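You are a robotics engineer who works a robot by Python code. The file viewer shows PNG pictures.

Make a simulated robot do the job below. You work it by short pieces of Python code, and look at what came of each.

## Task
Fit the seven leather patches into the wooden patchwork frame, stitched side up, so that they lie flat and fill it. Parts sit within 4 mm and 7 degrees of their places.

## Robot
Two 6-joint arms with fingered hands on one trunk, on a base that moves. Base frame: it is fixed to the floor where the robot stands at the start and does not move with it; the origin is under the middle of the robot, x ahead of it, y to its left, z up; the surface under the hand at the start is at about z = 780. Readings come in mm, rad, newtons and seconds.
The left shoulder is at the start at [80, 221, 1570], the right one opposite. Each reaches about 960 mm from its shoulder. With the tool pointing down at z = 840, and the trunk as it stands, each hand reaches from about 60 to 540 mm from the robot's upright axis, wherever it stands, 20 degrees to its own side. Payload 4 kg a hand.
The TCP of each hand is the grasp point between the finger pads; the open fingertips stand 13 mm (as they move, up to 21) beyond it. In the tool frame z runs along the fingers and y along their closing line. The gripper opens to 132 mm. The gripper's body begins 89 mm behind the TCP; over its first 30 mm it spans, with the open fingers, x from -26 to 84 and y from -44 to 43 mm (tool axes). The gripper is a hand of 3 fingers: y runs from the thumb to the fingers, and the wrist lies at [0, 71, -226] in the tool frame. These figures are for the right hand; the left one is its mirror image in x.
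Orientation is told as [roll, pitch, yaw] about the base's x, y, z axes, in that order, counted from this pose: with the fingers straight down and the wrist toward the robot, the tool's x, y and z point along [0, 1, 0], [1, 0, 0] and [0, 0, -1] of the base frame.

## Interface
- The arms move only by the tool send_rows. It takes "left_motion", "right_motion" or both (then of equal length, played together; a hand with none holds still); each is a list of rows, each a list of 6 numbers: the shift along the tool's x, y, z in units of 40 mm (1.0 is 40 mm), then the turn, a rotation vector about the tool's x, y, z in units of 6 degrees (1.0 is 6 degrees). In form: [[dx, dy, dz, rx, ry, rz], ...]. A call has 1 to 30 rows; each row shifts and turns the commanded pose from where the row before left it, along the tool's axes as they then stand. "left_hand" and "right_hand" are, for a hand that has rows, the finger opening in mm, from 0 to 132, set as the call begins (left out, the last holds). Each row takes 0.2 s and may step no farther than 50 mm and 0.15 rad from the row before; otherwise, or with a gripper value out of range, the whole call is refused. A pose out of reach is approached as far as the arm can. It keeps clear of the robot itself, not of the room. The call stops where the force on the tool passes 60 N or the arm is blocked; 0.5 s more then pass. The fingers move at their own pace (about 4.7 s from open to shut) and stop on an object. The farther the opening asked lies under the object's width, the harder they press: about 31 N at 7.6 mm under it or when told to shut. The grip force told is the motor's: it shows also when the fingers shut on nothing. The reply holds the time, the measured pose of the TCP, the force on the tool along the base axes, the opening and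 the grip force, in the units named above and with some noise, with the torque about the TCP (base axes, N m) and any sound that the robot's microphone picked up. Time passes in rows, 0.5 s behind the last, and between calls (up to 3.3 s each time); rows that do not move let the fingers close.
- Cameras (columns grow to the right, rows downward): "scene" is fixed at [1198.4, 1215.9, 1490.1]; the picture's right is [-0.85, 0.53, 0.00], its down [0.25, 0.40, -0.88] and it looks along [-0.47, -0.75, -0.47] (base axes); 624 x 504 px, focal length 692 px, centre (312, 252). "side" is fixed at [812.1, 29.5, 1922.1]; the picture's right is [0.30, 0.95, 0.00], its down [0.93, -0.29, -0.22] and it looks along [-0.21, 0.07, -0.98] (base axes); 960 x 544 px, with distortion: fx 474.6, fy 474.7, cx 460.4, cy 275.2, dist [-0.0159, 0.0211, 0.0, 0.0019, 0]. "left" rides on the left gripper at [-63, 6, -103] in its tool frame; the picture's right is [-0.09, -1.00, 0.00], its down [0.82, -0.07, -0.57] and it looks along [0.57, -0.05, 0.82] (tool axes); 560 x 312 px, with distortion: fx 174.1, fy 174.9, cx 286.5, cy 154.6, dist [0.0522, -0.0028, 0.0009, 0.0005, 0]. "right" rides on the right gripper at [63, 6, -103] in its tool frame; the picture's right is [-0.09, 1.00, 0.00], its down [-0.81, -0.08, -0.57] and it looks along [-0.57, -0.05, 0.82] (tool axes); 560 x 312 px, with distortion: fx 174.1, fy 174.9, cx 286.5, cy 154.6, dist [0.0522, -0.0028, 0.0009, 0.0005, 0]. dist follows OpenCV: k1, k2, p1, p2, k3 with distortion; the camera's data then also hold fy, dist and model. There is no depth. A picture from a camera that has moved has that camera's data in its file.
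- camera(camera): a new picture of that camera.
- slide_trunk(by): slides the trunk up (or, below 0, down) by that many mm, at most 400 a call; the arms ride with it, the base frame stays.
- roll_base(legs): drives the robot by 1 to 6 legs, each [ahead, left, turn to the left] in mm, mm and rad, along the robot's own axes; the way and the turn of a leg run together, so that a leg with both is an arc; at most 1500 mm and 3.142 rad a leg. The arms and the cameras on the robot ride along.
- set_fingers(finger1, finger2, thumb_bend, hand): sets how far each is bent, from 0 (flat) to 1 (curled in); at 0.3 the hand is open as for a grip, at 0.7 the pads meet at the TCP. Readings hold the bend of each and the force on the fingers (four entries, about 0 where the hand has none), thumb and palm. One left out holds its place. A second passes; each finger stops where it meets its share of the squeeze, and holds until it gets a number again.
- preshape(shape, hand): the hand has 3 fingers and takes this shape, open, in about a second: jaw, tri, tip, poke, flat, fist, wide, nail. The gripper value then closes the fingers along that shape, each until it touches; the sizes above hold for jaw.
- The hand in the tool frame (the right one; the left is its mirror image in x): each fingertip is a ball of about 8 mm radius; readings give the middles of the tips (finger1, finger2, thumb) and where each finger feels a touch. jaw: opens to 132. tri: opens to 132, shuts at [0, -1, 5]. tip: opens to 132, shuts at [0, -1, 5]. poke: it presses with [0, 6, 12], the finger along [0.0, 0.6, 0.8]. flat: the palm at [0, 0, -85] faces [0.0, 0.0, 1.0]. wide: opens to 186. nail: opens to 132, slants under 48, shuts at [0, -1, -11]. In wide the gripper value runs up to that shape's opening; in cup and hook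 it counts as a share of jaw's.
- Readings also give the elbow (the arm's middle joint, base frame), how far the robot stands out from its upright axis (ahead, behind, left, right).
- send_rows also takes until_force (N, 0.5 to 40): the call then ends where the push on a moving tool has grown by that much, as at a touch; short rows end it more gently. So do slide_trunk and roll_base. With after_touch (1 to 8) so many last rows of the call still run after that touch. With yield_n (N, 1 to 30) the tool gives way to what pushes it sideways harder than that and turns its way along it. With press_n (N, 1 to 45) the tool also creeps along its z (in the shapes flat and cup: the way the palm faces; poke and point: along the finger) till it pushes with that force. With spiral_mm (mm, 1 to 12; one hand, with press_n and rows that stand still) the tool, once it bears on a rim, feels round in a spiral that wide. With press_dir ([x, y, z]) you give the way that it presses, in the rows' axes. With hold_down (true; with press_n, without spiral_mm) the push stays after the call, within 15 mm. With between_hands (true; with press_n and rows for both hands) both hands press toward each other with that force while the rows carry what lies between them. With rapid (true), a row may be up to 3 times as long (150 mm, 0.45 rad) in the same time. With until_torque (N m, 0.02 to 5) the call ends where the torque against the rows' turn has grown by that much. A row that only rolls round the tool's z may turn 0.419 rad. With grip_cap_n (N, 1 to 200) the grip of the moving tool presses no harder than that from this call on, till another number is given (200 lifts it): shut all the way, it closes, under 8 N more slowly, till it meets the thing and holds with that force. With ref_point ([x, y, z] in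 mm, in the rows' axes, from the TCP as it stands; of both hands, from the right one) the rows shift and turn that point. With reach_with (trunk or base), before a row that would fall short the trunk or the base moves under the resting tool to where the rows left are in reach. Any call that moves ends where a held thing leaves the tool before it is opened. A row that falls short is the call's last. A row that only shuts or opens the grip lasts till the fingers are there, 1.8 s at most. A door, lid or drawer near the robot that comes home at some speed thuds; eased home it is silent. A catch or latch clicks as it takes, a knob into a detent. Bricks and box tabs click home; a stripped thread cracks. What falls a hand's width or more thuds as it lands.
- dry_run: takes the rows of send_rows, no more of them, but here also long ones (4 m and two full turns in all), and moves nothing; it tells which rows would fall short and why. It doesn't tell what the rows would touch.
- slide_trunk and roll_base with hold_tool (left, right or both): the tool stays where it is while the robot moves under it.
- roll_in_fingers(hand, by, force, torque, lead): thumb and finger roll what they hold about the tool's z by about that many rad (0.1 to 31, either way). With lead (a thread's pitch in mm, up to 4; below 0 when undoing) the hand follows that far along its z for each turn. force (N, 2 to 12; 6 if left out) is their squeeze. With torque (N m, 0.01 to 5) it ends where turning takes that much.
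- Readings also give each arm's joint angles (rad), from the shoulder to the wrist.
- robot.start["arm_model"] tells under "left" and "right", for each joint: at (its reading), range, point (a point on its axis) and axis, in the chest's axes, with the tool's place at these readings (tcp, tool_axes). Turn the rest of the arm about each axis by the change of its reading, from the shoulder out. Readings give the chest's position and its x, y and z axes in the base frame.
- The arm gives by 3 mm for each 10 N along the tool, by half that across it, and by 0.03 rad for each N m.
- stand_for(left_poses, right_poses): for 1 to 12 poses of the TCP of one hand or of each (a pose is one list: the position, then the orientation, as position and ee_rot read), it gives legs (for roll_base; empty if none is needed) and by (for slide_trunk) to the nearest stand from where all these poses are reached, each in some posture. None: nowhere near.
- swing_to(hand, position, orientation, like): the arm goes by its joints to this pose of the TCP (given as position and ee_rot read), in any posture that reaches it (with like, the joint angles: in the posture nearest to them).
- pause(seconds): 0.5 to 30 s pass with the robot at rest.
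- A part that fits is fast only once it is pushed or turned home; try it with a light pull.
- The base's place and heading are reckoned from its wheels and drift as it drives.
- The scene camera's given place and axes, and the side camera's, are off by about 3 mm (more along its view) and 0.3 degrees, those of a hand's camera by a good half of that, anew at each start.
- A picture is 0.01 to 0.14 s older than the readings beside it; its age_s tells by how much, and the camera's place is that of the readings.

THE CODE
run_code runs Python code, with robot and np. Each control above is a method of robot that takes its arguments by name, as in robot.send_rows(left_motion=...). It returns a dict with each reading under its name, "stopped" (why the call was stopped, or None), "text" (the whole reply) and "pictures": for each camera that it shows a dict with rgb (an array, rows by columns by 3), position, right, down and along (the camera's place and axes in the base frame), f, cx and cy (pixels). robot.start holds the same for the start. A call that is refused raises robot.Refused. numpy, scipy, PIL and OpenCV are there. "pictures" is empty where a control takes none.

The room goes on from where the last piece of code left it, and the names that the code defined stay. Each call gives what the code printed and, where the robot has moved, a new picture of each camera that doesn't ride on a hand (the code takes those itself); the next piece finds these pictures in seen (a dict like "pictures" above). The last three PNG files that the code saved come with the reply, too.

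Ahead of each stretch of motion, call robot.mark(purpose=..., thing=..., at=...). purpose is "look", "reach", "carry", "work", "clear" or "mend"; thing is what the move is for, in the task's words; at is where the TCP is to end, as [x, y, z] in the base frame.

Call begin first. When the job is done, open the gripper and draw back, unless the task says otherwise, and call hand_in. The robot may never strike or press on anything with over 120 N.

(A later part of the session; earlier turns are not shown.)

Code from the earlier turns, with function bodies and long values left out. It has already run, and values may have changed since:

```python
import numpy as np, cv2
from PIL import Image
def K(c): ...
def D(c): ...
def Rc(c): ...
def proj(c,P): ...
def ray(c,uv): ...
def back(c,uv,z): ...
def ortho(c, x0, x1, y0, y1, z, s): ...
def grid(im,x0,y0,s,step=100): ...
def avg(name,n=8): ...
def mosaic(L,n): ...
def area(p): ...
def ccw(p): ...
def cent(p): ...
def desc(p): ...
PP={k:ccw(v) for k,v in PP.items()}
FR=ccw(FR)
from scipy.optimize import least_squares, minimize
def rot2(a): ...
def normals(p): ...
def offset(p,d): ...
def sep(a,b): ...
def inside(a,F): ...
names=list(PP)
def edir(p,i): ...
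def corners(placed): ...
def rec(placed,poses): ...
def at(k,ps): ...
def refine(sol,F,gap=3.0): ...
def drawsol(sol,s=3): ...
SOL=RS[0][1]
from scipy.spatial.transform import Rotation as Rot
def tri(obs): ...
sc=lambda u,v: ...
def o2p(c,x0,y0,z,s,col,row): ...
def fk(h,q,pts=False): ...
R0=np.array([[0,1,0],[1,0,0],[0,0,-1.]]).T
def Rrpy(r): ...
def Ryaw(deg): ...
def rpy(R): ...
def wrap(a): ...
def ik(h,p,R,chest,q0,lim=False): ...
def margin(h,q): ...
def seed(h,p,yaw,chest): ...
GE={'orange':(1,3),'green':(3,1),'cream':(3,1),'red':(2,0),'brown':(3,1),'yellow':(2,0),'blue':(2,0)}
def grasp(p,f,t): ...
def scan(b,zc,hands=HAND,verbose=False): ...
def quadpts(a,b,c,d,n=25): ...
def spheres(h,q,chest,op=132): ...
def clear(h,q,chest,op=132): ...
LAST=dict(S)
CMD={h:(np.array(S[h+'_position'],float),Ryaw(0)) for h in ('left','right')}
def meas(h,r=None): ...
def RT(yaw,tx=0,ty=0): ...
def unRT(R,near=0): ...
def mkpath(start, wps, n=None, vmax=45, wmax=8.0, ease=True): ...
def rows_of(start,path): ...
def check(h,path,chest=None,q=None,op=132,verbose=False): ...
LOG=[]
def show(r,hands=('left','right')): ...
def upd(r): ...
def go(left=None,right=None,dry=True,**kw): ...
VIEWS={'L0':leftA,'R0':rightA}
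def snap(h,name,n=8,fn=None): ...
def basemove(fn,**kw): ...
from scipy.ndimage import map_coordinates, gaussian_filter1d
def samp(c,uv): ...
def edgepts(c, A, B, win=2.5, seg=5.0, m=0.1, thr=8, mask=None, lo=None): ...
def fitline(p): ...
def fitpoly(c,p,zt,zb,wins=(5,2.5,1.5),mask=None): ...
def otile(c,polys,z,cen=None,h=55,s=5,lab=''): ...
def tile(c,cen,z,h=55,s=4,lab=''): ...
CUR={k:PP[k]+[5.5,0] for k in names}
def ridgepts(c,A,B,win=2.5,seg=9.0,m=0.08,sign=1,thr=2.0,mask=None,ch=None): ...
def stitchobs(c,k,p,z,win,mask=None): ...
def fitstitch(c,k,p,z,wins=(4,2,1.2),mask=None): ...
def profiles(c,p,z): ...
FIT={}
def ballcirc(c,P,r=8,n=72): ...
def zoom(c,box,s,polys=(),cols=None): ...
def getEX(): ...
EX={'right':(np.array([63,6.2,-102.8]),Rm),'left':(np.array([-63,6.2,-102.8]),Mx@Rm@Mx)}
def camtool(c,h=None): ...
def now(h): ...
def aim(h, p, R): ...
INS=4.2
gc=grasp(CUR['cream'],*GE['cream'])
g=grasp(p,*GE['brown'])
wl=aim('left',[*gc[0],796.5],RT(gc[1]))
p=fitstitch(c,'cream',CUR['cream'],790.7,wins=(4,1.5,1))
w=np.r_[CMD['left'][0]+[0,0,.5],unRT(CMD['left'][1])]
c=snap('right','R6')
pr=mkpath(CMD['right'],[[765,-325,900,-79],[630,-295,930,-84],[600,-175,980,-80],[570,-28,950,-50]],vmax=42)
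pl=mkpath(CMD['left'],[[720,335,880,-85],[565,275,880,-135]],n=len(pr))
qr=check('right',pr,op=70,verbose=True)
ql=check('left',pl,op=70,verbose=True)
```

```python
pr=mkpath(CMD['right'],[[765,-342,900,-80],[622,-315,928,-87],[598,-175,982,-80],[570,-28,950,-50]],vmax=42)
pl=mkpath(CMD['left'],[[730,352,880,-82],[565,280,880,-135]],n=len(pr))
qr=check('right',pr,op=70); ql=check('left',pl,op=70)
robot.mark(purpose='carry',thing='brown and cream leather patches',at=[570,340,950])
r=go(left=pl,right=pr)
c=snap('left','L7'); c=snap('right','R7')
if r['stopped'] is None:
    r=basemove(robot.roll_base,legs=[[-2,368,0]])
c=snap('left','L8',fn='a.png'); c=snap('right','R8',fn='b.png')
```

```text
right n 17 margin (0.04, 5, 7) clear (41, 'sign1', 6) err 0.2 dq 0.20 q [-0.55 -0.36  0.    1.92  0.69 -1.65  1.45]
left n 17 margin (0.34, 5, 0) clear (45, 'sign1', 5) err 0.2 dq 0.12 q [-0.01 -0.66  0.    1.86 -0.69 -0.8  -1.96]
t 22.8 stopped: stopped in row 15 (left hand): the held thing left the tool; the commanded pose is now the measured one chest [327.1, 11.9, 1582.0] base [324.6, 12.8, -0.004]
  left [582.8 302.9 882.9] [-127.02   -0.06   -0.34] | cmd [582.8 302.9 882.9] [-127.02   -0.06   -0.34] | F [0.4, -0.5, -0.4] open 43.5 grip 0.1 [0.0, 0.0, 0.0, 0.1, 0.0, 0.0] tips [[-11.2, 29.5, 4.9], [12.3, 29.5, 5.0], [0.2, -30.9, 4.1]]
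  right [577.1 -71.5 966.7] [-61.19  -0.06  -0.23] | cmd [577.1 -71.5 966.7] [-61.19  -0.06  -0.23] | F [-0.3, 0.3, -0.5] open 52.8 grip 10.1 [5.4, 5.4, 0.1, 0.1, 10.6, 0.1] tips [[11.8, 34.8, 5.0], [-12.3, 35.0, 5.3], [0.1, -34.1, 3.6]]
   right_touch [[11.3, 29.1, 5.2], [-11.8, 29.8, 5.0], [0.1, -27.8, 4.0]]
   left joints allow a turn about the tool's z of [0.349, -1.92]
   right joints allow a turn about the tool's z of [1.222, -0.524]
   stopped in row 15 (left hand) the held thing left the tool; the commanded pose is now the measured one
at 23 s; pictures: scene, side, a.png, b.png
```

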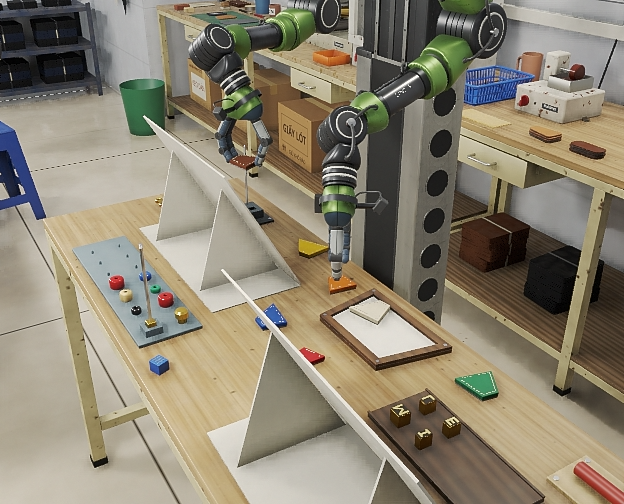

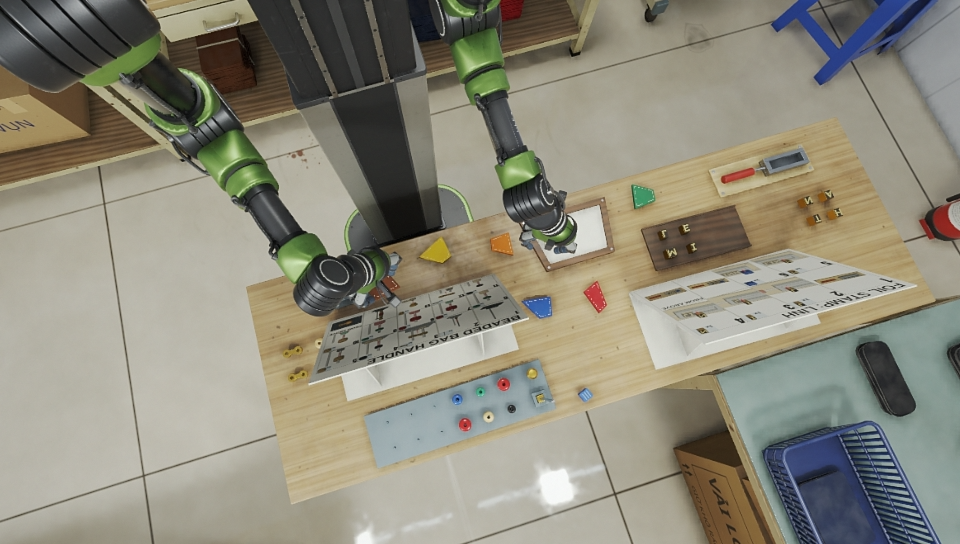

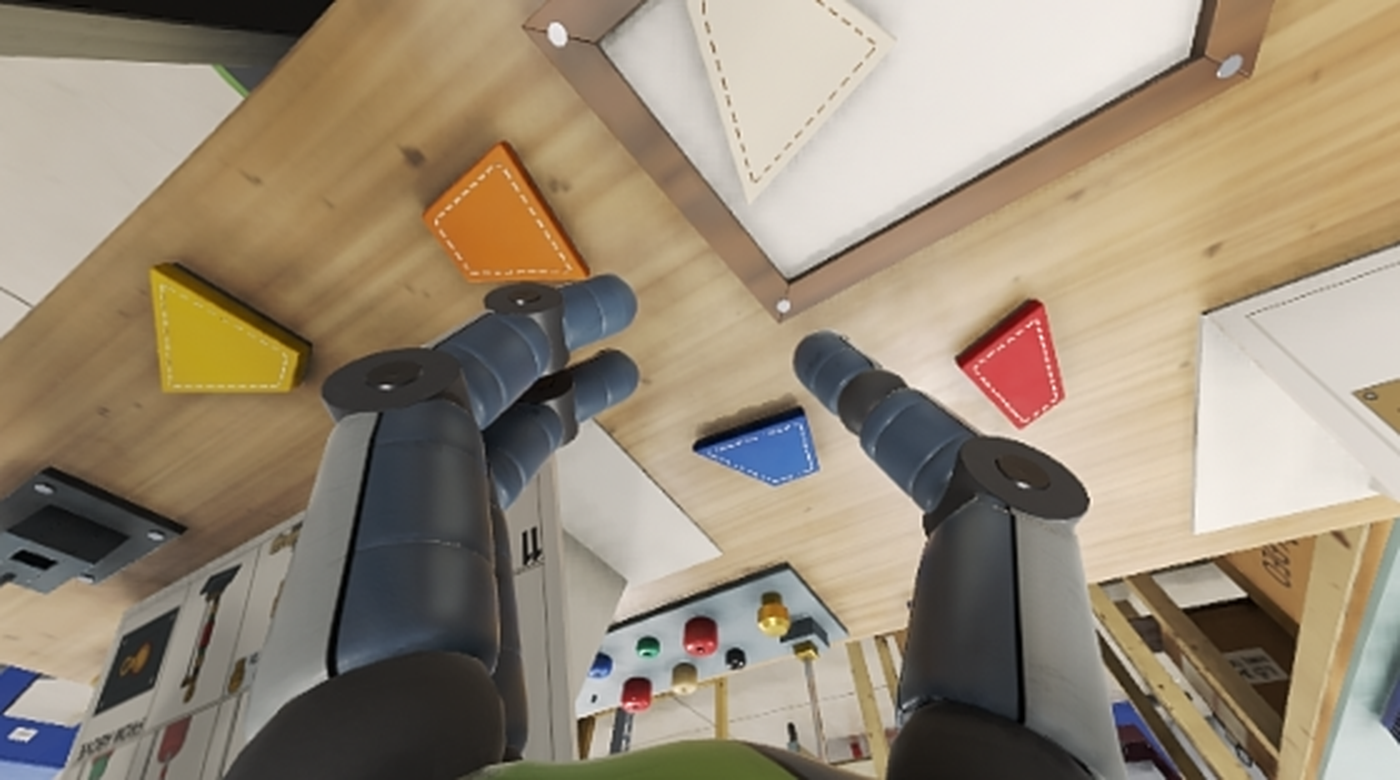

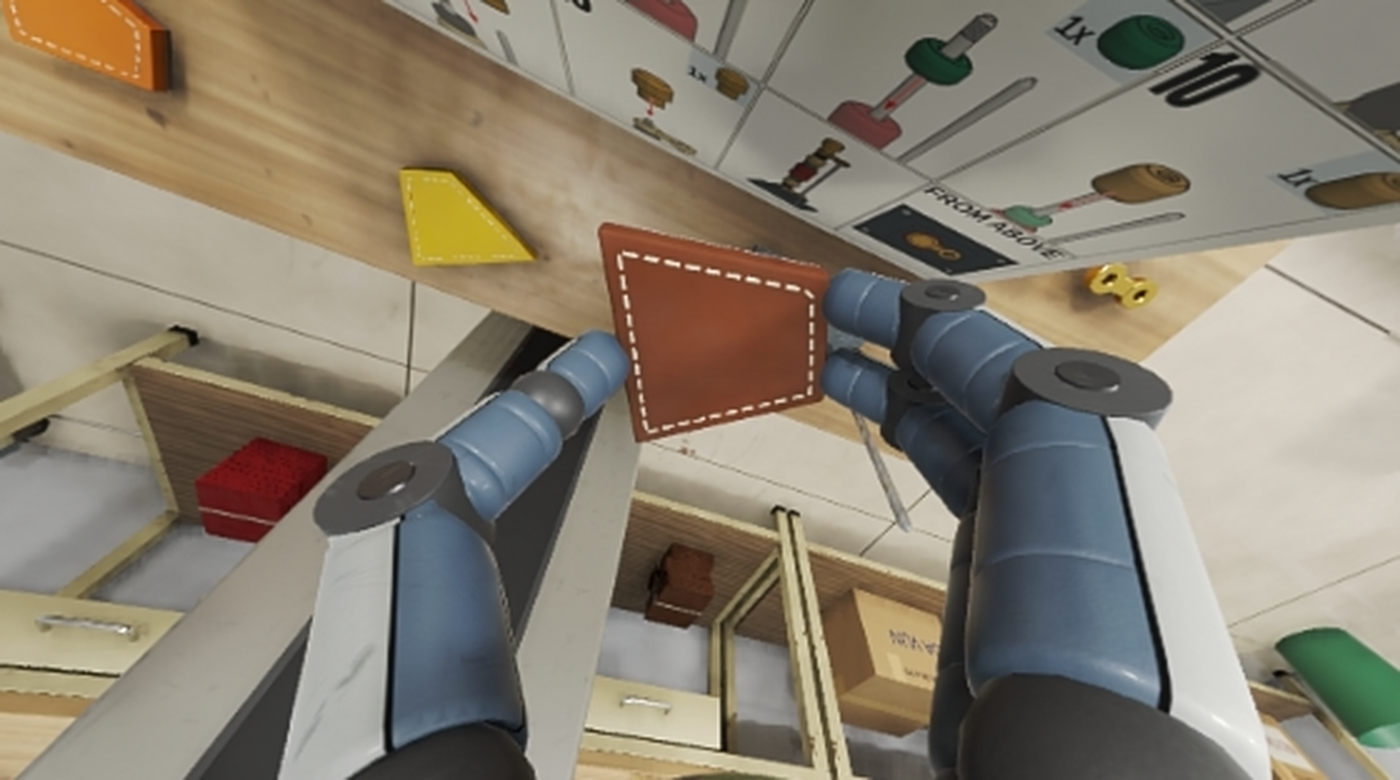

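```python
print(LOG[-1]['text'][:400]); print([l for l in LOG[-1]['text'].split('\n') if 'sound' in l or 'hear' in l])
def toolcam(c):
    # the same picture, in a frame where the TCP is at the origin, yaw 0, upright
    t,Rm=EX[c['hand']]; d=dict(c); d['position']=R0@t; M=Rm@R0.T; d['right'],d['down'],d['along']=M; return d
def inhand0(k,p=None):
    p=CUR[k] if p is None else p; g=grasp(p,*GE[k]); return (p-g[0])@rot2(-np.radians(g[1])).T
for v,k in (('L5','cream'),('L6','cream'),('R5','brown'),('R6','brown'),('R8','brown')):
    p=fitstitch(toolcam(VIEWS[v]),k,inhand0(k),-4,wins=(5,1.5,1)); print(v,cent(p).round(2),desc(p))
sceneC=avg('scene',8)
Image.fromarray(mosaic([grid(tile(c,(550,370),798,100,3.5),450,270,3.5,50) for c in (VIEWS['L8'],sceneC)],2)).save('a.png')
```

```text
time_s: 22.8
left_position: [582.8, 302.9, 882.9]
left_ee_rot: [-0.006, -0.001, -2.217]
left_force: [0.4, -0.5, -0.4]
left_wrist_torque: [0.01, -0.05, 0.01]
left_opening: 43.5
left_finger_force: 0.1
left_shape: jaw
left_bend: [0.57, 0.57, 0.57]
left_finger forces: [0.0, 0.0, 0.0, 0.1, 0.0, 0.0]
left_fingertips: [[-11.2, 29.5, 4.9], [12.3, 29.5, 5.0], [0.2, -30.9, 4.1]]
left_joint angles: [0.089, -
[]
L5 [5.14 0.55] <75.2> 57.9 <109.9> 24.8 <111.1> 64.8 <63.8> 68.0  area 2651 dirs [-165.   -94.9  -26.    90.2]
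L6 [5.14 0.55] <75.2> 57.9 <109.9> 24.8 <111.1> 64.8 <63.9> 68.0  area 2650 dirs [-165.   -94.9  -26.    90.2]
R5 [-0.66  0.61] <108.1> 58.1 <76.9> 68.6 <74.7> 62.1 <100.3> 39.2  area 3134 dirs [163.  -93.9  11.4  91. ]
R6 [-0.62  0.66] <108.0> 58.0 <76.9> 68.5 <74.8> 62.0 <100.3> 39.2  area 3131 dirs [163.  -93.9  11.4  91.1]
R8 [-0.8   0.52] <108.5> 58.0 <76.9> 68.6 <74.9> 62.3 <99.7> 39.4  area 3148 dirs [162.9 -94.   11.1  91.4]
at 23 s; pictures: a.png
```

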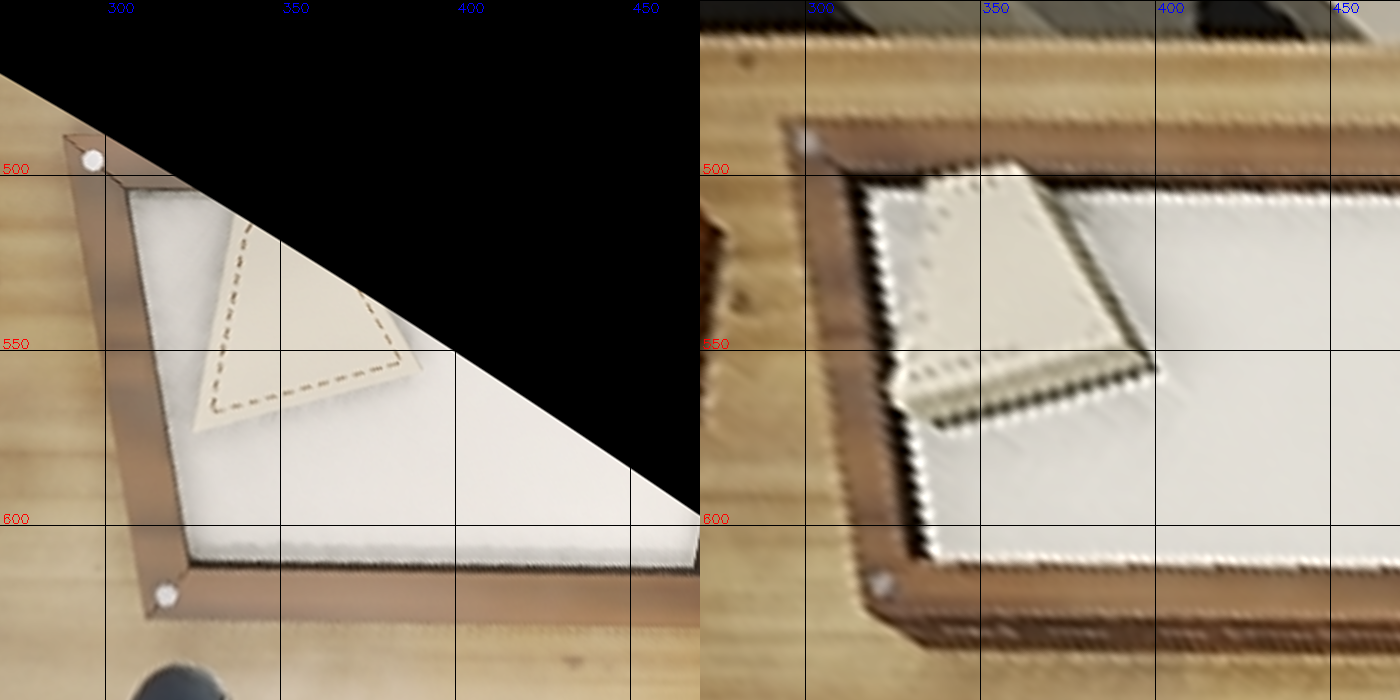

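```python
FP=np.array([(642,300),(632,278),(610,270),(560,281),(520,276),(481,293),(430,343),(360,348),(322,370),(298,480),(262,780),(524,780),(524,490),(582,432),(642,392),(642,360),(620,340)])/2.5
TP=np.array([(790,365),(802,335),(845,329),(887,363),(912,386),(977,433),(1030,441),(1092,488),(1135,780),(883,780),(898,640),(921,510),(858,447),(812,402)])/2.5
def handmask(c,held=None,dil=3):
    tips=np.array(c['tips']); df=-(tips[:2,1].mean()-29.5)*1.52; dt=(-tips[2,1]-30.9)*1.36
    m=np.zeros(c['rgb'].shape[:2],np.uint8)
    for P in (FP+[df,0],TP+[dt,0],np.array([(180,292),(380,292),(380,312),(180,312.)])):
        P=P.copy()
        if c['hand']=='right': P[:,0]=573+1.5-P[:,0]
        cv2.fillPoly(m,[np.round(P).astype(np.int32)],1)
    if held is not None:
        tc=toolcam(c); uv=np.vstack([proj(tc,np.c_[held,np.full(4,z)]) for z in (-4,-15)])
        cv2.fillConvexPoly(m,cv2.convexHull(np.round(uv).astype(np.int32)),1)
    return cv2.dilate(m,np.ones((2*dil+1,2*dil+1),np.uint8))>0
hb=fitstitch(toolcam(VIEWS['R8']),'brown',inhand0('brown'),-4,wins=(5,1.5,1))
hc=fitstitch(toolcam(VIEWS['L6']),'cream',inhand0('cream'),-4,wins=(5,1.5,1))
T=[]
for v,c in VIEWS.items():
    c['mask']=handmask(c,{'R6':hb,'R7':hb,'R8':hb,'L6':hc}.get(v))
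    if v in ('L1','L2','L6','L8','R4','R8'):
        im=c['rgb'].copy(); im[c['mask']]//=2; T.append(im)
Image.fromarray(mosaic(T,2)).save('a.png')
def adj(c,v):
    # shift (camera axes) and turn of a camera
    d=dict(c); M=Rc(c); d['position']=c['position']+M.T@v[:3]; d['right'],d['down'],d['along']=Rot.from_rotvec(v[3:]).as_matrix().T@M; return d
PL=[('L0','green'),('R0','yellow'),('L1','orange'),('L2','red'),('L2','cream'),('L2','blue'),('R2','brown'),('R3','brown'),('R4','brown'),('L3','cream'),('L3','red'),('L4','cream'),('L4','red'),('L6','red'),('L8','orange'),('L8','yellow'),('L8','blue'),('L8','red'),('R8','yellow'),('R8','orange')]
def rigidfit(c,k,p,z,wins=(3,1.5,1)):
    for win in wins:
        E=stitchobs(c,k,p,z,win,c.get('mask')); P=[back(c,e,z)[:,:2] if len(e) else np.zeros((0,2)) for e in E]; c0=cent(p)
        def mv(v): return (p-c0)@rot2(v[2]).T+c0+v[:2]
        def res(v):
            q=offset(mv(v),-INS); N=normals(q); return np.r_[np.concatenate([(P[i]-q[i])@N[i] for i in range(4)]),v*[.02,.02,1]]
        o=least_squares(res,np.zeros(3),loss='soft_l1',f_scale=.3); p=mv(o.x)
    return p
T=[];OB=[]
for v,k in PL:
    c=VIEWS[v]; p0=PP[k]+({'L0':[0,0],'R0':[0,0],'L1':[3,-.5]}.get(v,[4.5 if k not in('yellow','green') else 2.5,0]))
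    z=792 if v[0]=='R' else 790.5
    p=rigidfit(c,k,p0,z,wins=(2.5 if v[1] in '348' else 1.5,1.3,1)); FIT[v,k]=p
    E=stitchobs(c,k,p,z,1.3,c['mask']); OB.append((v,k,E))
    im=otile(c,[p],z,s=3,h=46,lab=v); cc=cent(p)
    for e in E:
        if len(e):
            for q in back(c,e,z): cv2.circle(im,(int((q[1]-cc[1]+46)*3+.5),int((q[0]-cc[0]+46)*3+.5)),1,(0,0,0),-1)
    T.append(im)
Image.fromarray(mosaic(T,5)).save('b.png')
```

```text
at 23 s; pictures: a.png, b.png
```

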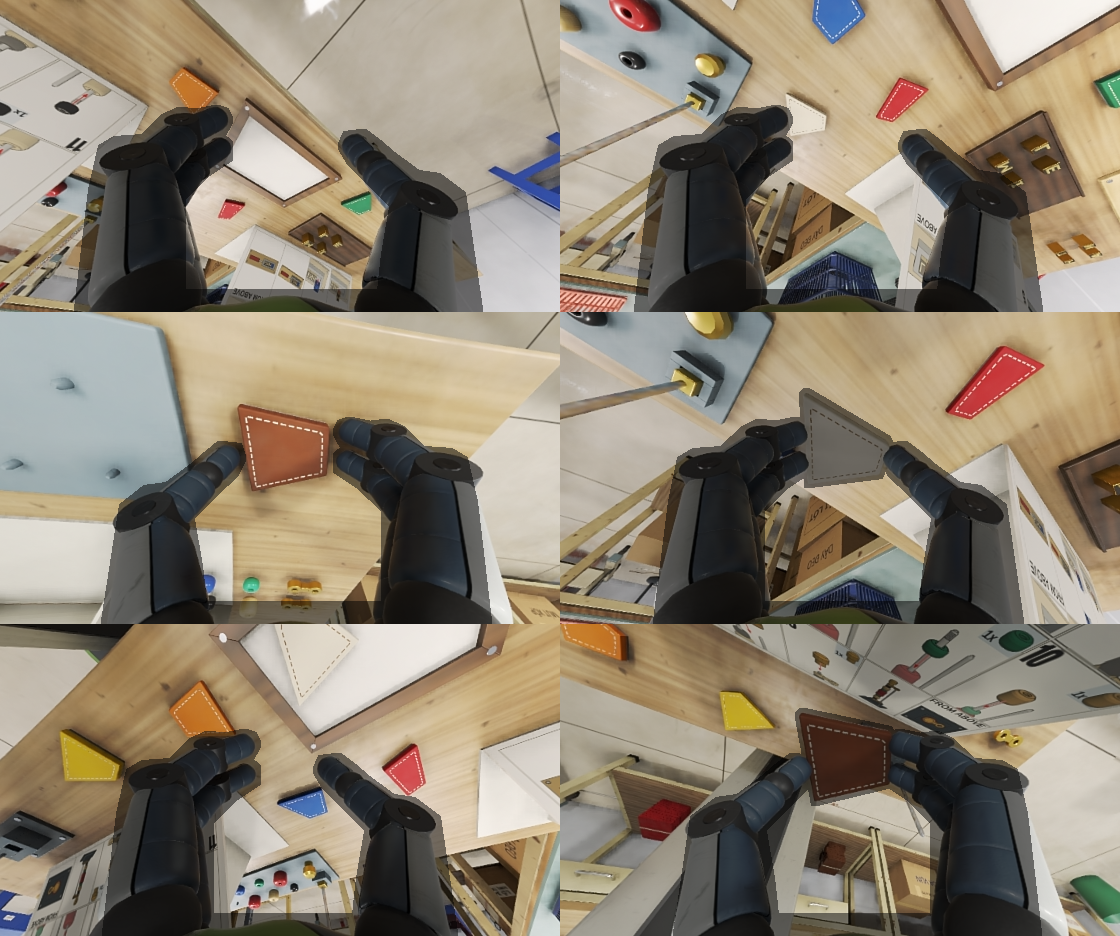

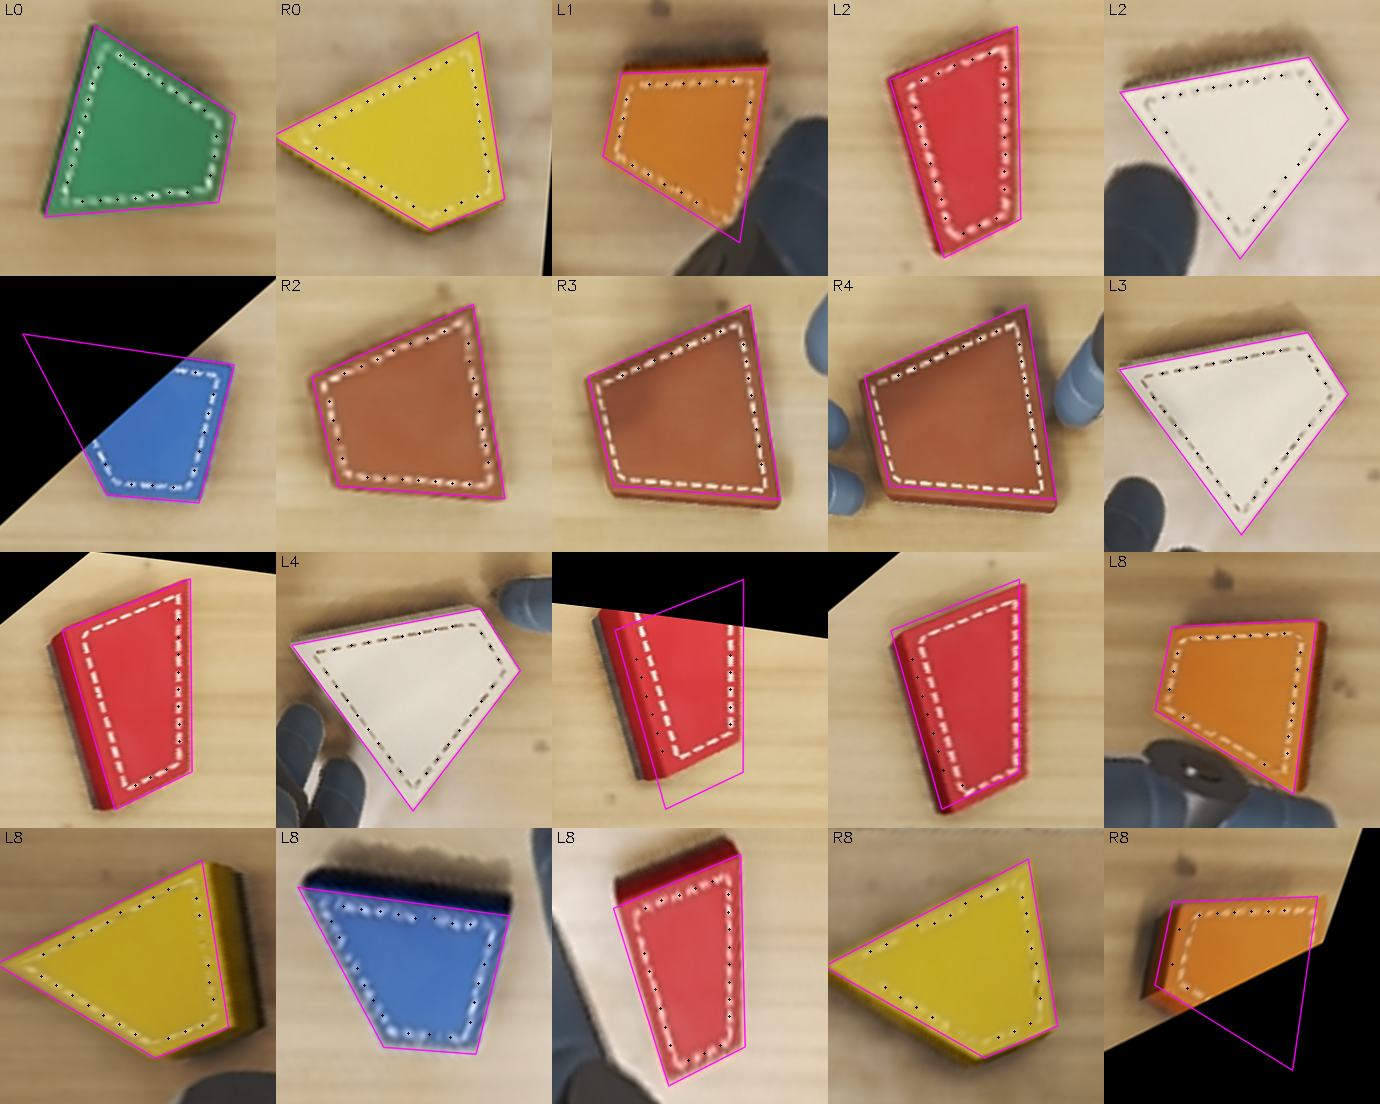

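```python
CHW={'cream':(-.3,-.4,-.3),'blue':(.6,.4,0),'green':(.6,.2,.2),'red':(0,.6,.4),'brown':(0,.5,.5),'orange':(0,.35,.65),'yellow':(0,.2,.8)}
def ridgepts(c,A,B,win,k,seg=6.0,m=0.08,thr=5.0,mask=None):
    A=np.array(A,float);B=np.array(B,float); L=np.linalg.norm(B-A)*(1-2*m)
    n=max(3,int(round(L/seg))); ts=np.linspace(m,1-m,n+1); out=[]; H,W=c['rgb'].shape[:2]
    s=np.arange(-win-3,win+3.01,.1)
    for t0,t1 in zip(ts[:-1],ts[1:]):
        P=A+np.linspace(t0,t1,25)[:,None]*(B-A)
        if ((P-c['position'])@c['along']).min()<20: continue
        uv=proj(c,P); d=uv[-1]-uv[0]; d/=np.linalg.norm(d); nn=np.array([-d[1],d[0]])
        if uv[:,0].min()<3 or uv[:,1].min()<3 or uv[:,0].max()>W-4 or uv[:,1].max()>H-4: continue
        if mask is not None and mask[np.round(uv[:,1]).astype(int),np.round(uv[:,0]).astype(int)].any(): continue
        pr=samp(c,uv[:,None]+s[None,:,None]*nn).mean(0)@np.array(CHW[k])
        g=gaussian_filter1d(pr,4,mode='nearest')-gaussian_filter1d(pr,9,mode='nearest')
        p0=gaussian_filter1d(pr,3,mode='nearest'); two=np.minimum(p0-np.roll(p0,16),p0-np.roll(p0,-16))
        ok=np.abs(s)<=win; j=np.argmax(np.where(ok,two,-99))
        if two[j]<thr: continue
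        i=j-5+np.argmax(g[j-5:j+6])
        if not(ok[i-1] and ok[i+1]): continue
        out.append(uv[12]+nn*s[i])
    return np.array(out).reshape(-1,2)
def stitchobs(c,k,p,z,win,mask=None):
    q=offset(p,-INS)
    return [ridgepts(c,[*q[i],z],[*q[(i+1)%4],z],win,k,mask=mask,thr=5 if k in('cream','yellow') else 9) for i in range(4)]
def frameobs(c,F,zr,zf,win,mask=None):
    N=normals(F); out=[]
    for i in range(4):
        a,b=F[i],F[(i+1)%4]; wall=(c['position'][:2]-a)@N[i]<0; z=zf if wall else zr
        out.append((wall,edgepts(c,[*a,z],[*b,z],win,seg=8,m=.03,thr=25,mask=mask)))
    return out
def polymask(c,p,zs,dil=3):
    m=np.zeros(c['rgb'].shape[:2],np.uint8); P=np.vstack([np.c_[np.linspace(p[i],p[(i+1)%4],8),np.full(8,z)] for z in zs for i in range(4)])
    q=(P-c['position'])@Rc(c).T; P=P[np.hypot(q[:,0],q[:,1])<3*q[:,2]]
    if len(P)>2: cv2.fillConvexPoly(m,cv2.convexHull(np.round(proj(c,P)).astype(np.int32)),1)
    return cv2.dilate(m,np.ones((2*dil+1,2*dil+1),np.uint8))>0
def nrm(c,uv): return ray(c,uv)@Rc(c).T
def lineres(pos,M,n,A,B):
    # pixel-ish distance of normalised points n from the 3D line AB
    l=M@np.cross(A-pos,B-pos); return 174*(n@l)/np.hypot(l[0],l[1])
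creamF=np.array([[555.5,390],[502,360],[506,336],[573,325]]); 
FV={'L1':VIEWS['L1']['mask'],'L2':VIEWS['L2']['mask'],'L8':VIEWS['L8']['mask']|polymask(VIEWS['L8'],creamF,(788,799),6)}
STAND={v:(0 if v[1:] in('0','1') else 1) for v in VIEWS}
BA={'P':{k:PP[k]+[4.5,0] for k in names},'F':FR+[5,0],'z':np.array([791.,792.5,788.5]),'ex':{'left':np.zeros(6),'right':np.zeros(6)},'v':{},'st':{0:np.array([3.,0,0]),1:np.zeros(3)}}
def campose(v,B):
    c=VIEWS[v]; M=c.setdefault('_M',Rc(c)); e=B['ex'][c['hand']]+B['v'].get(v,np.zeros(6))
    pos=c['position']+M.T@e[:3]; M=cv2.Rodrigues(e[3:])[0].T@M
    s=B['st'][STAND[v]]; Rz=cv2.Rodrigues(np.array([0,0,s[2]]))[0]; o=np.array([550,400,0.])
    return Rz@(pos-o)+o+[s[0],s[1],0],M@Rz.T
def bacam(v,B=None):
    pos,M=campose(v,B or BA); d=dict(VIEWS[v]); d['position']=pos; d['right'],d['down'],d['along']=M; return d
def runBA(win,ref=1):
    vs=sorted({v for v,k in PL}|set(FV)); obs=[]
    for v,k in PL:
        c=bacam(v); E=stitchobs(c,k,BA['P'][k],BA['z'][0],win,c['mask'])
        obs+=[(v,k,i,0,nrm(c,e)) for i,e in enumerate(E) if len(e)]
    for v in FV:
        c=bacam(v); obs+=[(v,'F',i,2 if w else 1,nrm(c,e)) for i,(w,e) in enumerate(frameobs(c,BA['F'],*BA['z'][1:],win,FV[v])) if len(e)]
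    sts=[s for s in BA['st'] if s!=ref]
    def pack(B): return np.concatenate([B['P'][k].ravel() for k in names]+[B['F'].ravel(),B['z'],B['ex']['left'],B['ex']['right']]+[B['st'][s] for s in sts]+[B['v'].get(v,np.zeros(6)) for v in vs])
    def unpack(x):
        o=79+3*len(sts)
        return {'P':{k:x[8*i:8*i+8].reshape(4,2) for i,k in enumerate(names)},'F':x[56:64].reshape(4,2),'z':x[64:67],'ex':{'left':x[67:73],'right':x[73:79]},'st':{ref:np.zeros(3),**{s:x[79+3*i:82+3*i] for i,s in enumerate(sts)}},'v':{v:x[o+6*i:o+6+6*i] for i,v in enumerate(vs)}}
    x0=pack(BA)
    def res(x):
        B=unpack(x); Q={k:offset(B['P'][k],-INS) for k in names}; Q['F']=B['F']; cp={v:campose(v,B) for v in vs}; r=[]
        for v,k,i,zi,n in obs: r.append(lineres(*cp[v],n,np.r_[Q[k][i],B['z'][zi]],np.r_[Q[k][(i+1)%4],B['z'][zi]])/.25)
        r=np.concatenate(r); r=r/(1+(r/1.5)**2)**.25
        pr=[B['ex'][h]/[2,2,3,.004,.004,.004] for h in B['ex']]+[B['v'][v]/[.8,.8,.8,.002,.002,.002] for v in vs]+[B['st'][s]/[8,8,.01] for s in sts]+[(x[:64]-x0[:64])/10,[(B['z'][0]-790.8)/.7]]
        return np.concatenate([r]+pr)
    o=least_squares(res,x0,x_scale='jac',max_nfev=12); BA.update(unpack(o.x)); n=sum(len(a[4]) for a in obs)
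    print('n',n,'rms px',(np.sqrt(np.mean(o.fun[:n]**2))*.25).round(3)); return o
PL=[a for a in PL if a!=('L8','blue')]+[('L8','blue')]
for w in (3,3,1.5,1.0): o=runBA(w)
def report():
    for k in names: print(k,desc(BA['P'][k]),cent(BA['P'][k]).round(1))
    print('F',desc(BA['F']),BA['F'].round(1).tolist()); print(BA['z'].round(2),{h:BA['ex'][h].round(4) for h in BA['ex']},BA['st'])
report()
print({v:BA['v'][v][:3].round(1).tolist() for v in BA['v']})
print(np.sqrt(np.diag(np.linalg.inv(o.jac.T@o.jac)))[64:82].round(4))
```

```text
n 494 rms px 0.123
n 504 rms px 0.112
n 501 rms px 0.093
n 500 rms px 0.092
orange <107.6> 54.7 <67.2> 59.1 <79.9> 48.6 <105.3> 29.5  area 2184 dirs [ 59.6 172.4 -87.5 -12.7] [530.3 228.9]
green <69.7> 58.3 <104.1> 29.2 <114.5> 54.3 <71.7> 66.3  area 2534 dirs [  95.1  171.1 -123.4  -15.2] [518.9 609.3]
yellow <127.1> 28.3 <102.1> 56.5 <72.4> 76.9 <58.3> 60.2  area 2750 dirs [ 111.2 -170.9  -63.4   58.3] [501.2  69.6]
blue <121.4> 30.6 <100.2> 46.8 <83.8> 70.1 <54.7> 59.6  area 2408 dirs [ 85.8 165.6 -98.2  27.1] [706.  266.5]
red <79.6> 27.1 <115.9> 64.2 <68.4> 44.1 <96.0> 62.1  area 2143 dirs [ 116.3 -179.7  -68.1   15.9] [723.6 403.4]
cream <74.3> 57.8 <110.0> 24.5 <111.6> 63.9 <64.1> 68.0  area 2619 dirs [ 142.4 -147.6  -79.2   36.7] [838.1 314.3]
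brown <107.8> 56.6 <76.6> 66.2 <75.4> 60.0 <100.2> 38.0  area 2947 dirs [  85.7 -170.9  -66.3   13.5] [ 886.1 -274.7]
F <100.4> 149.5 <100.3> 111.8 <79.6> 189.7 <79.7> 111.5  area 18620 dirs [ 89.2 168.9 -90.7   9.6] [[613.8, 324.4], [615.7, 473.9], [506.1, 495.4], [503.9, 305.7]]
[791.1  792.74 789.45] {'left': array([ 0.834 , -1.0209,  1.0189, -0.0012, -0.0004, -0.0004]), 'right': array([-0.6999, -0.7428,  2.921 ,  0.0013,  0.0001, -0.0007])} {1: array([0., 0., 0.]), 0: array([ 5.4495084 ,  0.92077892, -0.00385531])}
{'L0': [0.0, -0.0, -0.0], 'L1': [0.1, -0.3, 0.5], 'L2': [0.3, -0.1, -0.7], 'L3': [-0.7, 0.3, 0.4], 'L4': [0.1, 0.1, -0.1], 'L6': [0.2, -0.7, 0.4], 'L8': [0.1, 0.4, -0.4], 'R0': [0.1, 0.4, -0.4], 'R2': [-0.0, 0.1, -0.3], 'R3': [0.2, -0.4, -0.0], 'R4': [-0.2, -0.0, 0.7], 'R8': [-0.2, -0.2, 0.2]}
[0.6593 0.966  1.0173 0.9395 0.8111 0.8816 0.002  0.0021 0.0023 1.3625 1.3108 1.1851 0.0029 0.0029 0.0024 1.4658 1.2644 0.003 ]
at 23 s; pictures: none, as the robot has not moved
```

```python
def kabsch(a,b):
    ca,cb=a.mean(0),b.mean(0); H=(a-ca).T@(b-cb); th=np.arctan2(H[0,1]-H[1,0],H[0,0]+H[1,1]); return th,cb-rot2(th)@ca
def moveto(a,b): th,t=kabsch(a,b); return a@rot2(th).T+t
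# line of each patch edge: (line name, sign); frame edges F0 far, F1 left(+y), F2 near, F3 right(-y)
TOPO={'orange':['a','F2','F3','m'],'green':['b','F2','-a','m'],'cream':['-b','m','c','F2'],'red':['F2','-c','m','F1'],'brown':['d','-m','F3','F0'],'yellow':['-m','-d','F0','e'],'blue':['F0','F1','-m','-e']}
TGT={k:at(k,SOL[k])+[5,0] for k in names}
def model(F,x):
    NF=normals(F); L={'F%d'%i:(NF[i],NF[i]@F[i]-x[13]) for i in range(4)}
    for i,n in enumerate('abcdem'):
        nn=np.array([np.cos(x[2*i]),np.sin(x[2*i])]); d=x[2*i+1]+nn@F.mean(0); L[n]=(nn,d-x[12]/2); L['-'+n]=(-nn,-d-x[12]/2)
    return {k:np.array([np.linalg.solve([L[t[i-1]][0],L[t[i]][0]],[L[t[i-1]][1],L[t[i]][1]]) for i in range(4)]) for k,t in TOPO.items()}
def fitmodel(W={}):
    F=BA['F']; x0=[]
    for n in 'abcdem':
        k=[k for k in names if n in TOPO[k]][0]; i=TOPO[k].index(n); nn=normals(TGT[k])[i]; x0+=[np.arctan2(nn[1],nn[0]),nn@(TGT[k][i]-F.mean(0))]
    def res(x):
        M=model(F,x); r=[]
        for k in names:
            p=moveto(BA['P'][k],M[k]); N=normals(M[k]); d=p-M[k]; d2=np.roll(d,-1,0)
            r+=list(np.r_[((.8*d+.2*d2)*N).sum(1),((.2*d+.8*d2)*N).sum(1)]*W.get(k,1))
        return np.array(r)
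    o=least_squares(res,np.r_[x0,1.5,1]); print('gap',o.x[12].round(2),'rim clearance',o.x[13].round(2)); print(o.fun.reshape(7,8).round(2))
    return model(F,o.x)
TGT=fitmodel({'blue':.4,'green':.5,'orange':.6,'yellow':.6})
for k in names: print(k,desc(TGT[k]),[np.round(a,1) for a in grasp(TGT[k],*GE[k])[:3]])
c=bacam('L8'); p=moveto(BA['P']['cream'],creamF)
for z in (798,799,800,801):
    p=rigidfit(c,'cream',p,z,wins=(6,2,1)); q=fitstitch(c,'cream',p,z,wins=(1.5,1)); print(z,desc(q),inside(p,BA['F']).round(1))
p=rigidfit(c,'cream',p,799.5); CUR['cream']=p; gc=grasp(p,*GE['cream']); print(p.round(1),gc)
th=gc[0]-rot2(np.radians(gc[1]))@[gc[2]/2+8,0]; print('thumb',th,inside(th[None],BA['F']))
```

```text
gap 1.4 rim clearance 0.69
[[ 0.03  0.05 -0.01 -0.02 -0.02 -0.    0.    0.07]
 [ 0.    0.15 -0.05 -0.01  0.04 -0.07  0.02  0.09]
 [-0.12  0.05 -0.02  0.01  0.05 -0.01 -0.04 -0.08]
 [-0.06 -0.01 -0.   -0.02 -0.04 -0.02 -0.09  0.04]
 [-0.02 -0.01  0.01  0.   -0.01  0.01 -0.03  0.  ]
 [ 0.   -0.    0.   -0.04  0.   -0.04  0.   -0.  ]
 [-0.02  0.07 -0.02  0.05  0.    0.01  0.03  0.02]]
orange <108.3> 54.5 <67.2> 59.2 <79.7> 48.7 <104.8> 29.5  area 2180 dirs [156.5 -90.7   9.6  84.8] [array([529.6, 333.3]), np.float64(179.3), np.float64(49.4)]
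green <69.8> 57.7 <105.7> 29.2 <112.8> 54.6 <71.7> 66.1  area 2526 dirs [-165.   -90.7  -23.5   84.8] [array([531.9, 380.5]), np.float64(-5.2), np.float64(53.1)]
yellow <125.9> 28.2 <103.3> 56.4 <72.3> 76.9 <58.5> 60.5  area 2757 dirs [ -95.2  -18.5   89.2 -149.3] [array([587.9, 399.9]), np.float64(-0.8), np.float64(52.4)]
blue <121.5> 30.3 <100.3> 46.8 <84.1> 70.5 <54.1> 60.3  area 2420 dirs [ 89.2 168.9 -95.2  30.7] [array([590.7, 453.2]), np.float64(174.8), np.float64(48.3)]
red <79.6> 27.1 <116.0> 64.1 <68.5> 44.1 <95.9> 62.2  area 2144 dirs [-90.7 -26.6  84.8 168.9] [array([536.4, 468.9]), np.float64(-5.2), np.float64(60.0)]
cream <74.3> 57.8 <110.2> 24.5 <111.5> 64.0 <64.0> 68.0  area 2621 dirs [ 15.   84.8 153.4 -90.7] [array([534.4, 429.2]), np.float64(179.3), np.float64(56.9)]
brown <107.7> 56.5 <76.7> 66.2 <75.2> 59.9 <100.4> 38.0  area 2943 dirs [161.5 -95.2   9.6  89.2] [array([585. , 344.4]), np.float64(-0.8), np.float64(56.6)]
798 <74.1> 58.0 <110.0> 24.5 <111.8> 63.9 <64.1> 68.2  area 2626 dirs [-149.2  -79.2  -11.   104.9] [39.7 92.7  2.2  7.7]
799 <74.3> 57.9 <110.0> 24.5 <111.6> 63.9 <64.1> 68.1  area 2623 dirs [-149.3  -79.3  -10.9  105. ] [39.9 92.7  2.1  7.6]
800 <74.3> 57.8 <110.0> 24.6 <111.5> 63.9 <64.2> 67.9  area 2619 dirs [-149.4  -79.4  -10.9  105. ] [40.1 92.8  1.9  7.6]
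801 <74.3> 57.7 <110.0> 24.4 <111.6> 63.8 <64.1> 67.9  area 2611 dirs [-149.4  -79.4  -11.   104.9] [40.2 92.9  1.8  7.6]
[[556.2 391. ]
 [506.5 361.5]
 [511.1 337.4]
 [573.8 325.3]] (array([536.94166329, 353.11802547]), np.float64(14.9836559936872), np.float64(56.84350856399931), (np.float64(8.483914572897447), np.float64(15.927513574297734), np.float64(0.0)))
thumb [501.75826261 343.70141773] [112.2395858  149.7016401   -2.54480224  37.80162909]
at 23 s; pictures: none, as the robot has not moved
```

```python
SHP={k:TGT[k].copy() for k in names}
CST=1
def snap(h,name,n=8,fn=None,held=None):
    c=avg(h,n); c['hand']=h; c['tool']=meas(h); c['tips']=LAST[h+'_fingertips']; VIEWS[name]=c; STAND[name]=CST
    c['mask']=handmask(c,None,2)
    if fn: Image.fromarray(c['rgb']).resize((1400,780),Image.LANCZOS).save(fn)
    return c
robot.mark(purpose='mend',thing='cream leather patch',at=[*gc[0],832])
pl=mkpath(CMD['left'],[[*gc[0],832,gc[1]]],wmax=8.4)
q=check('left',pl,op=72)
gt=grasp(TGT['cream'],*GE['cream'])
check('left',mkpath((np.r_[gc[0],815],RT(15)),[[*gt[0],815,179.3]]) if False else [(np.r_[gc[0]*(1-f)+gt[0]*f,815],RT(15+164.3*f)) for f in np.linspace(0,1,20)],q=q,op=60)
r=go(left=pl,left_hand=69)
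c=snap('left','L9',fn='a.png')
c=bacam('L9'); p=rigidfit(c,'cream',CUR['cream'],800); print(desc(fitstitch(c,'cream',p,800,wins=(1.5,1))),grasp(p,*GE['cream']))
Image.fromarray(otile(c,[p,np.c_[BA['F'],np.full(4,792.7)]],800,h=80,s=5)).save('b.png')
```

```text
left n 19 margin (0.13, 5, 17) clear (85, 'sign1', 2) err 0.1 dq 0.14 q [ 0.61 -0.27  0.    1.48 -0.23 -1.88 -0.34]
left n 20 margin (0.14, 5, 2) clear (119, 'sign1', 0) err 0.0 dq 0.11 q [ 1.28 -0.34  0.    1.48  0.78 -1.07  1.49]
t 26.9 stopped: None chest [327.4, 12.0, 1582.0] base [324.6, 12.8, -0.004]
  left [538.5 352.8 832.2] [14.9  -0.23 -0.11] | cmd [536.9 353.1 832. ] [14.98  0.    0.  ] | F [0.2, 0.3, 0.4] open 68.5 grip 0.0 [0.0, 0.1, 0.1, 0.0, 0.1, 0.0] tips [[-11.4, 41.5, 5.0], [12.1, 42.2, 4.9], [-0.2, -43.6, 4.0]]
   right_touch [[11.0, 28.9, 4.3], [-11.7, 29.9, 4.9], [0.5, -27.7, 4.7]]
   left joints allow a turn about the tool's z of [1.571, -2.967]
<73.6> 57.8 <110.5> 24.2 <111.6> 63.5 <64.3> 68.1  area 2604 dirs [-148.5  -79.1  -10.7  105. ] (array([536.13922927, 352.22446179]), np.float64(15.268919440929022), np.float64(56.843508563999194), (np.float64(8.483914572898072), np.float64(15.927513574297109), np.float64(0.0)))
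at 27 s; pictures: scene, side, a.png, b.png
```

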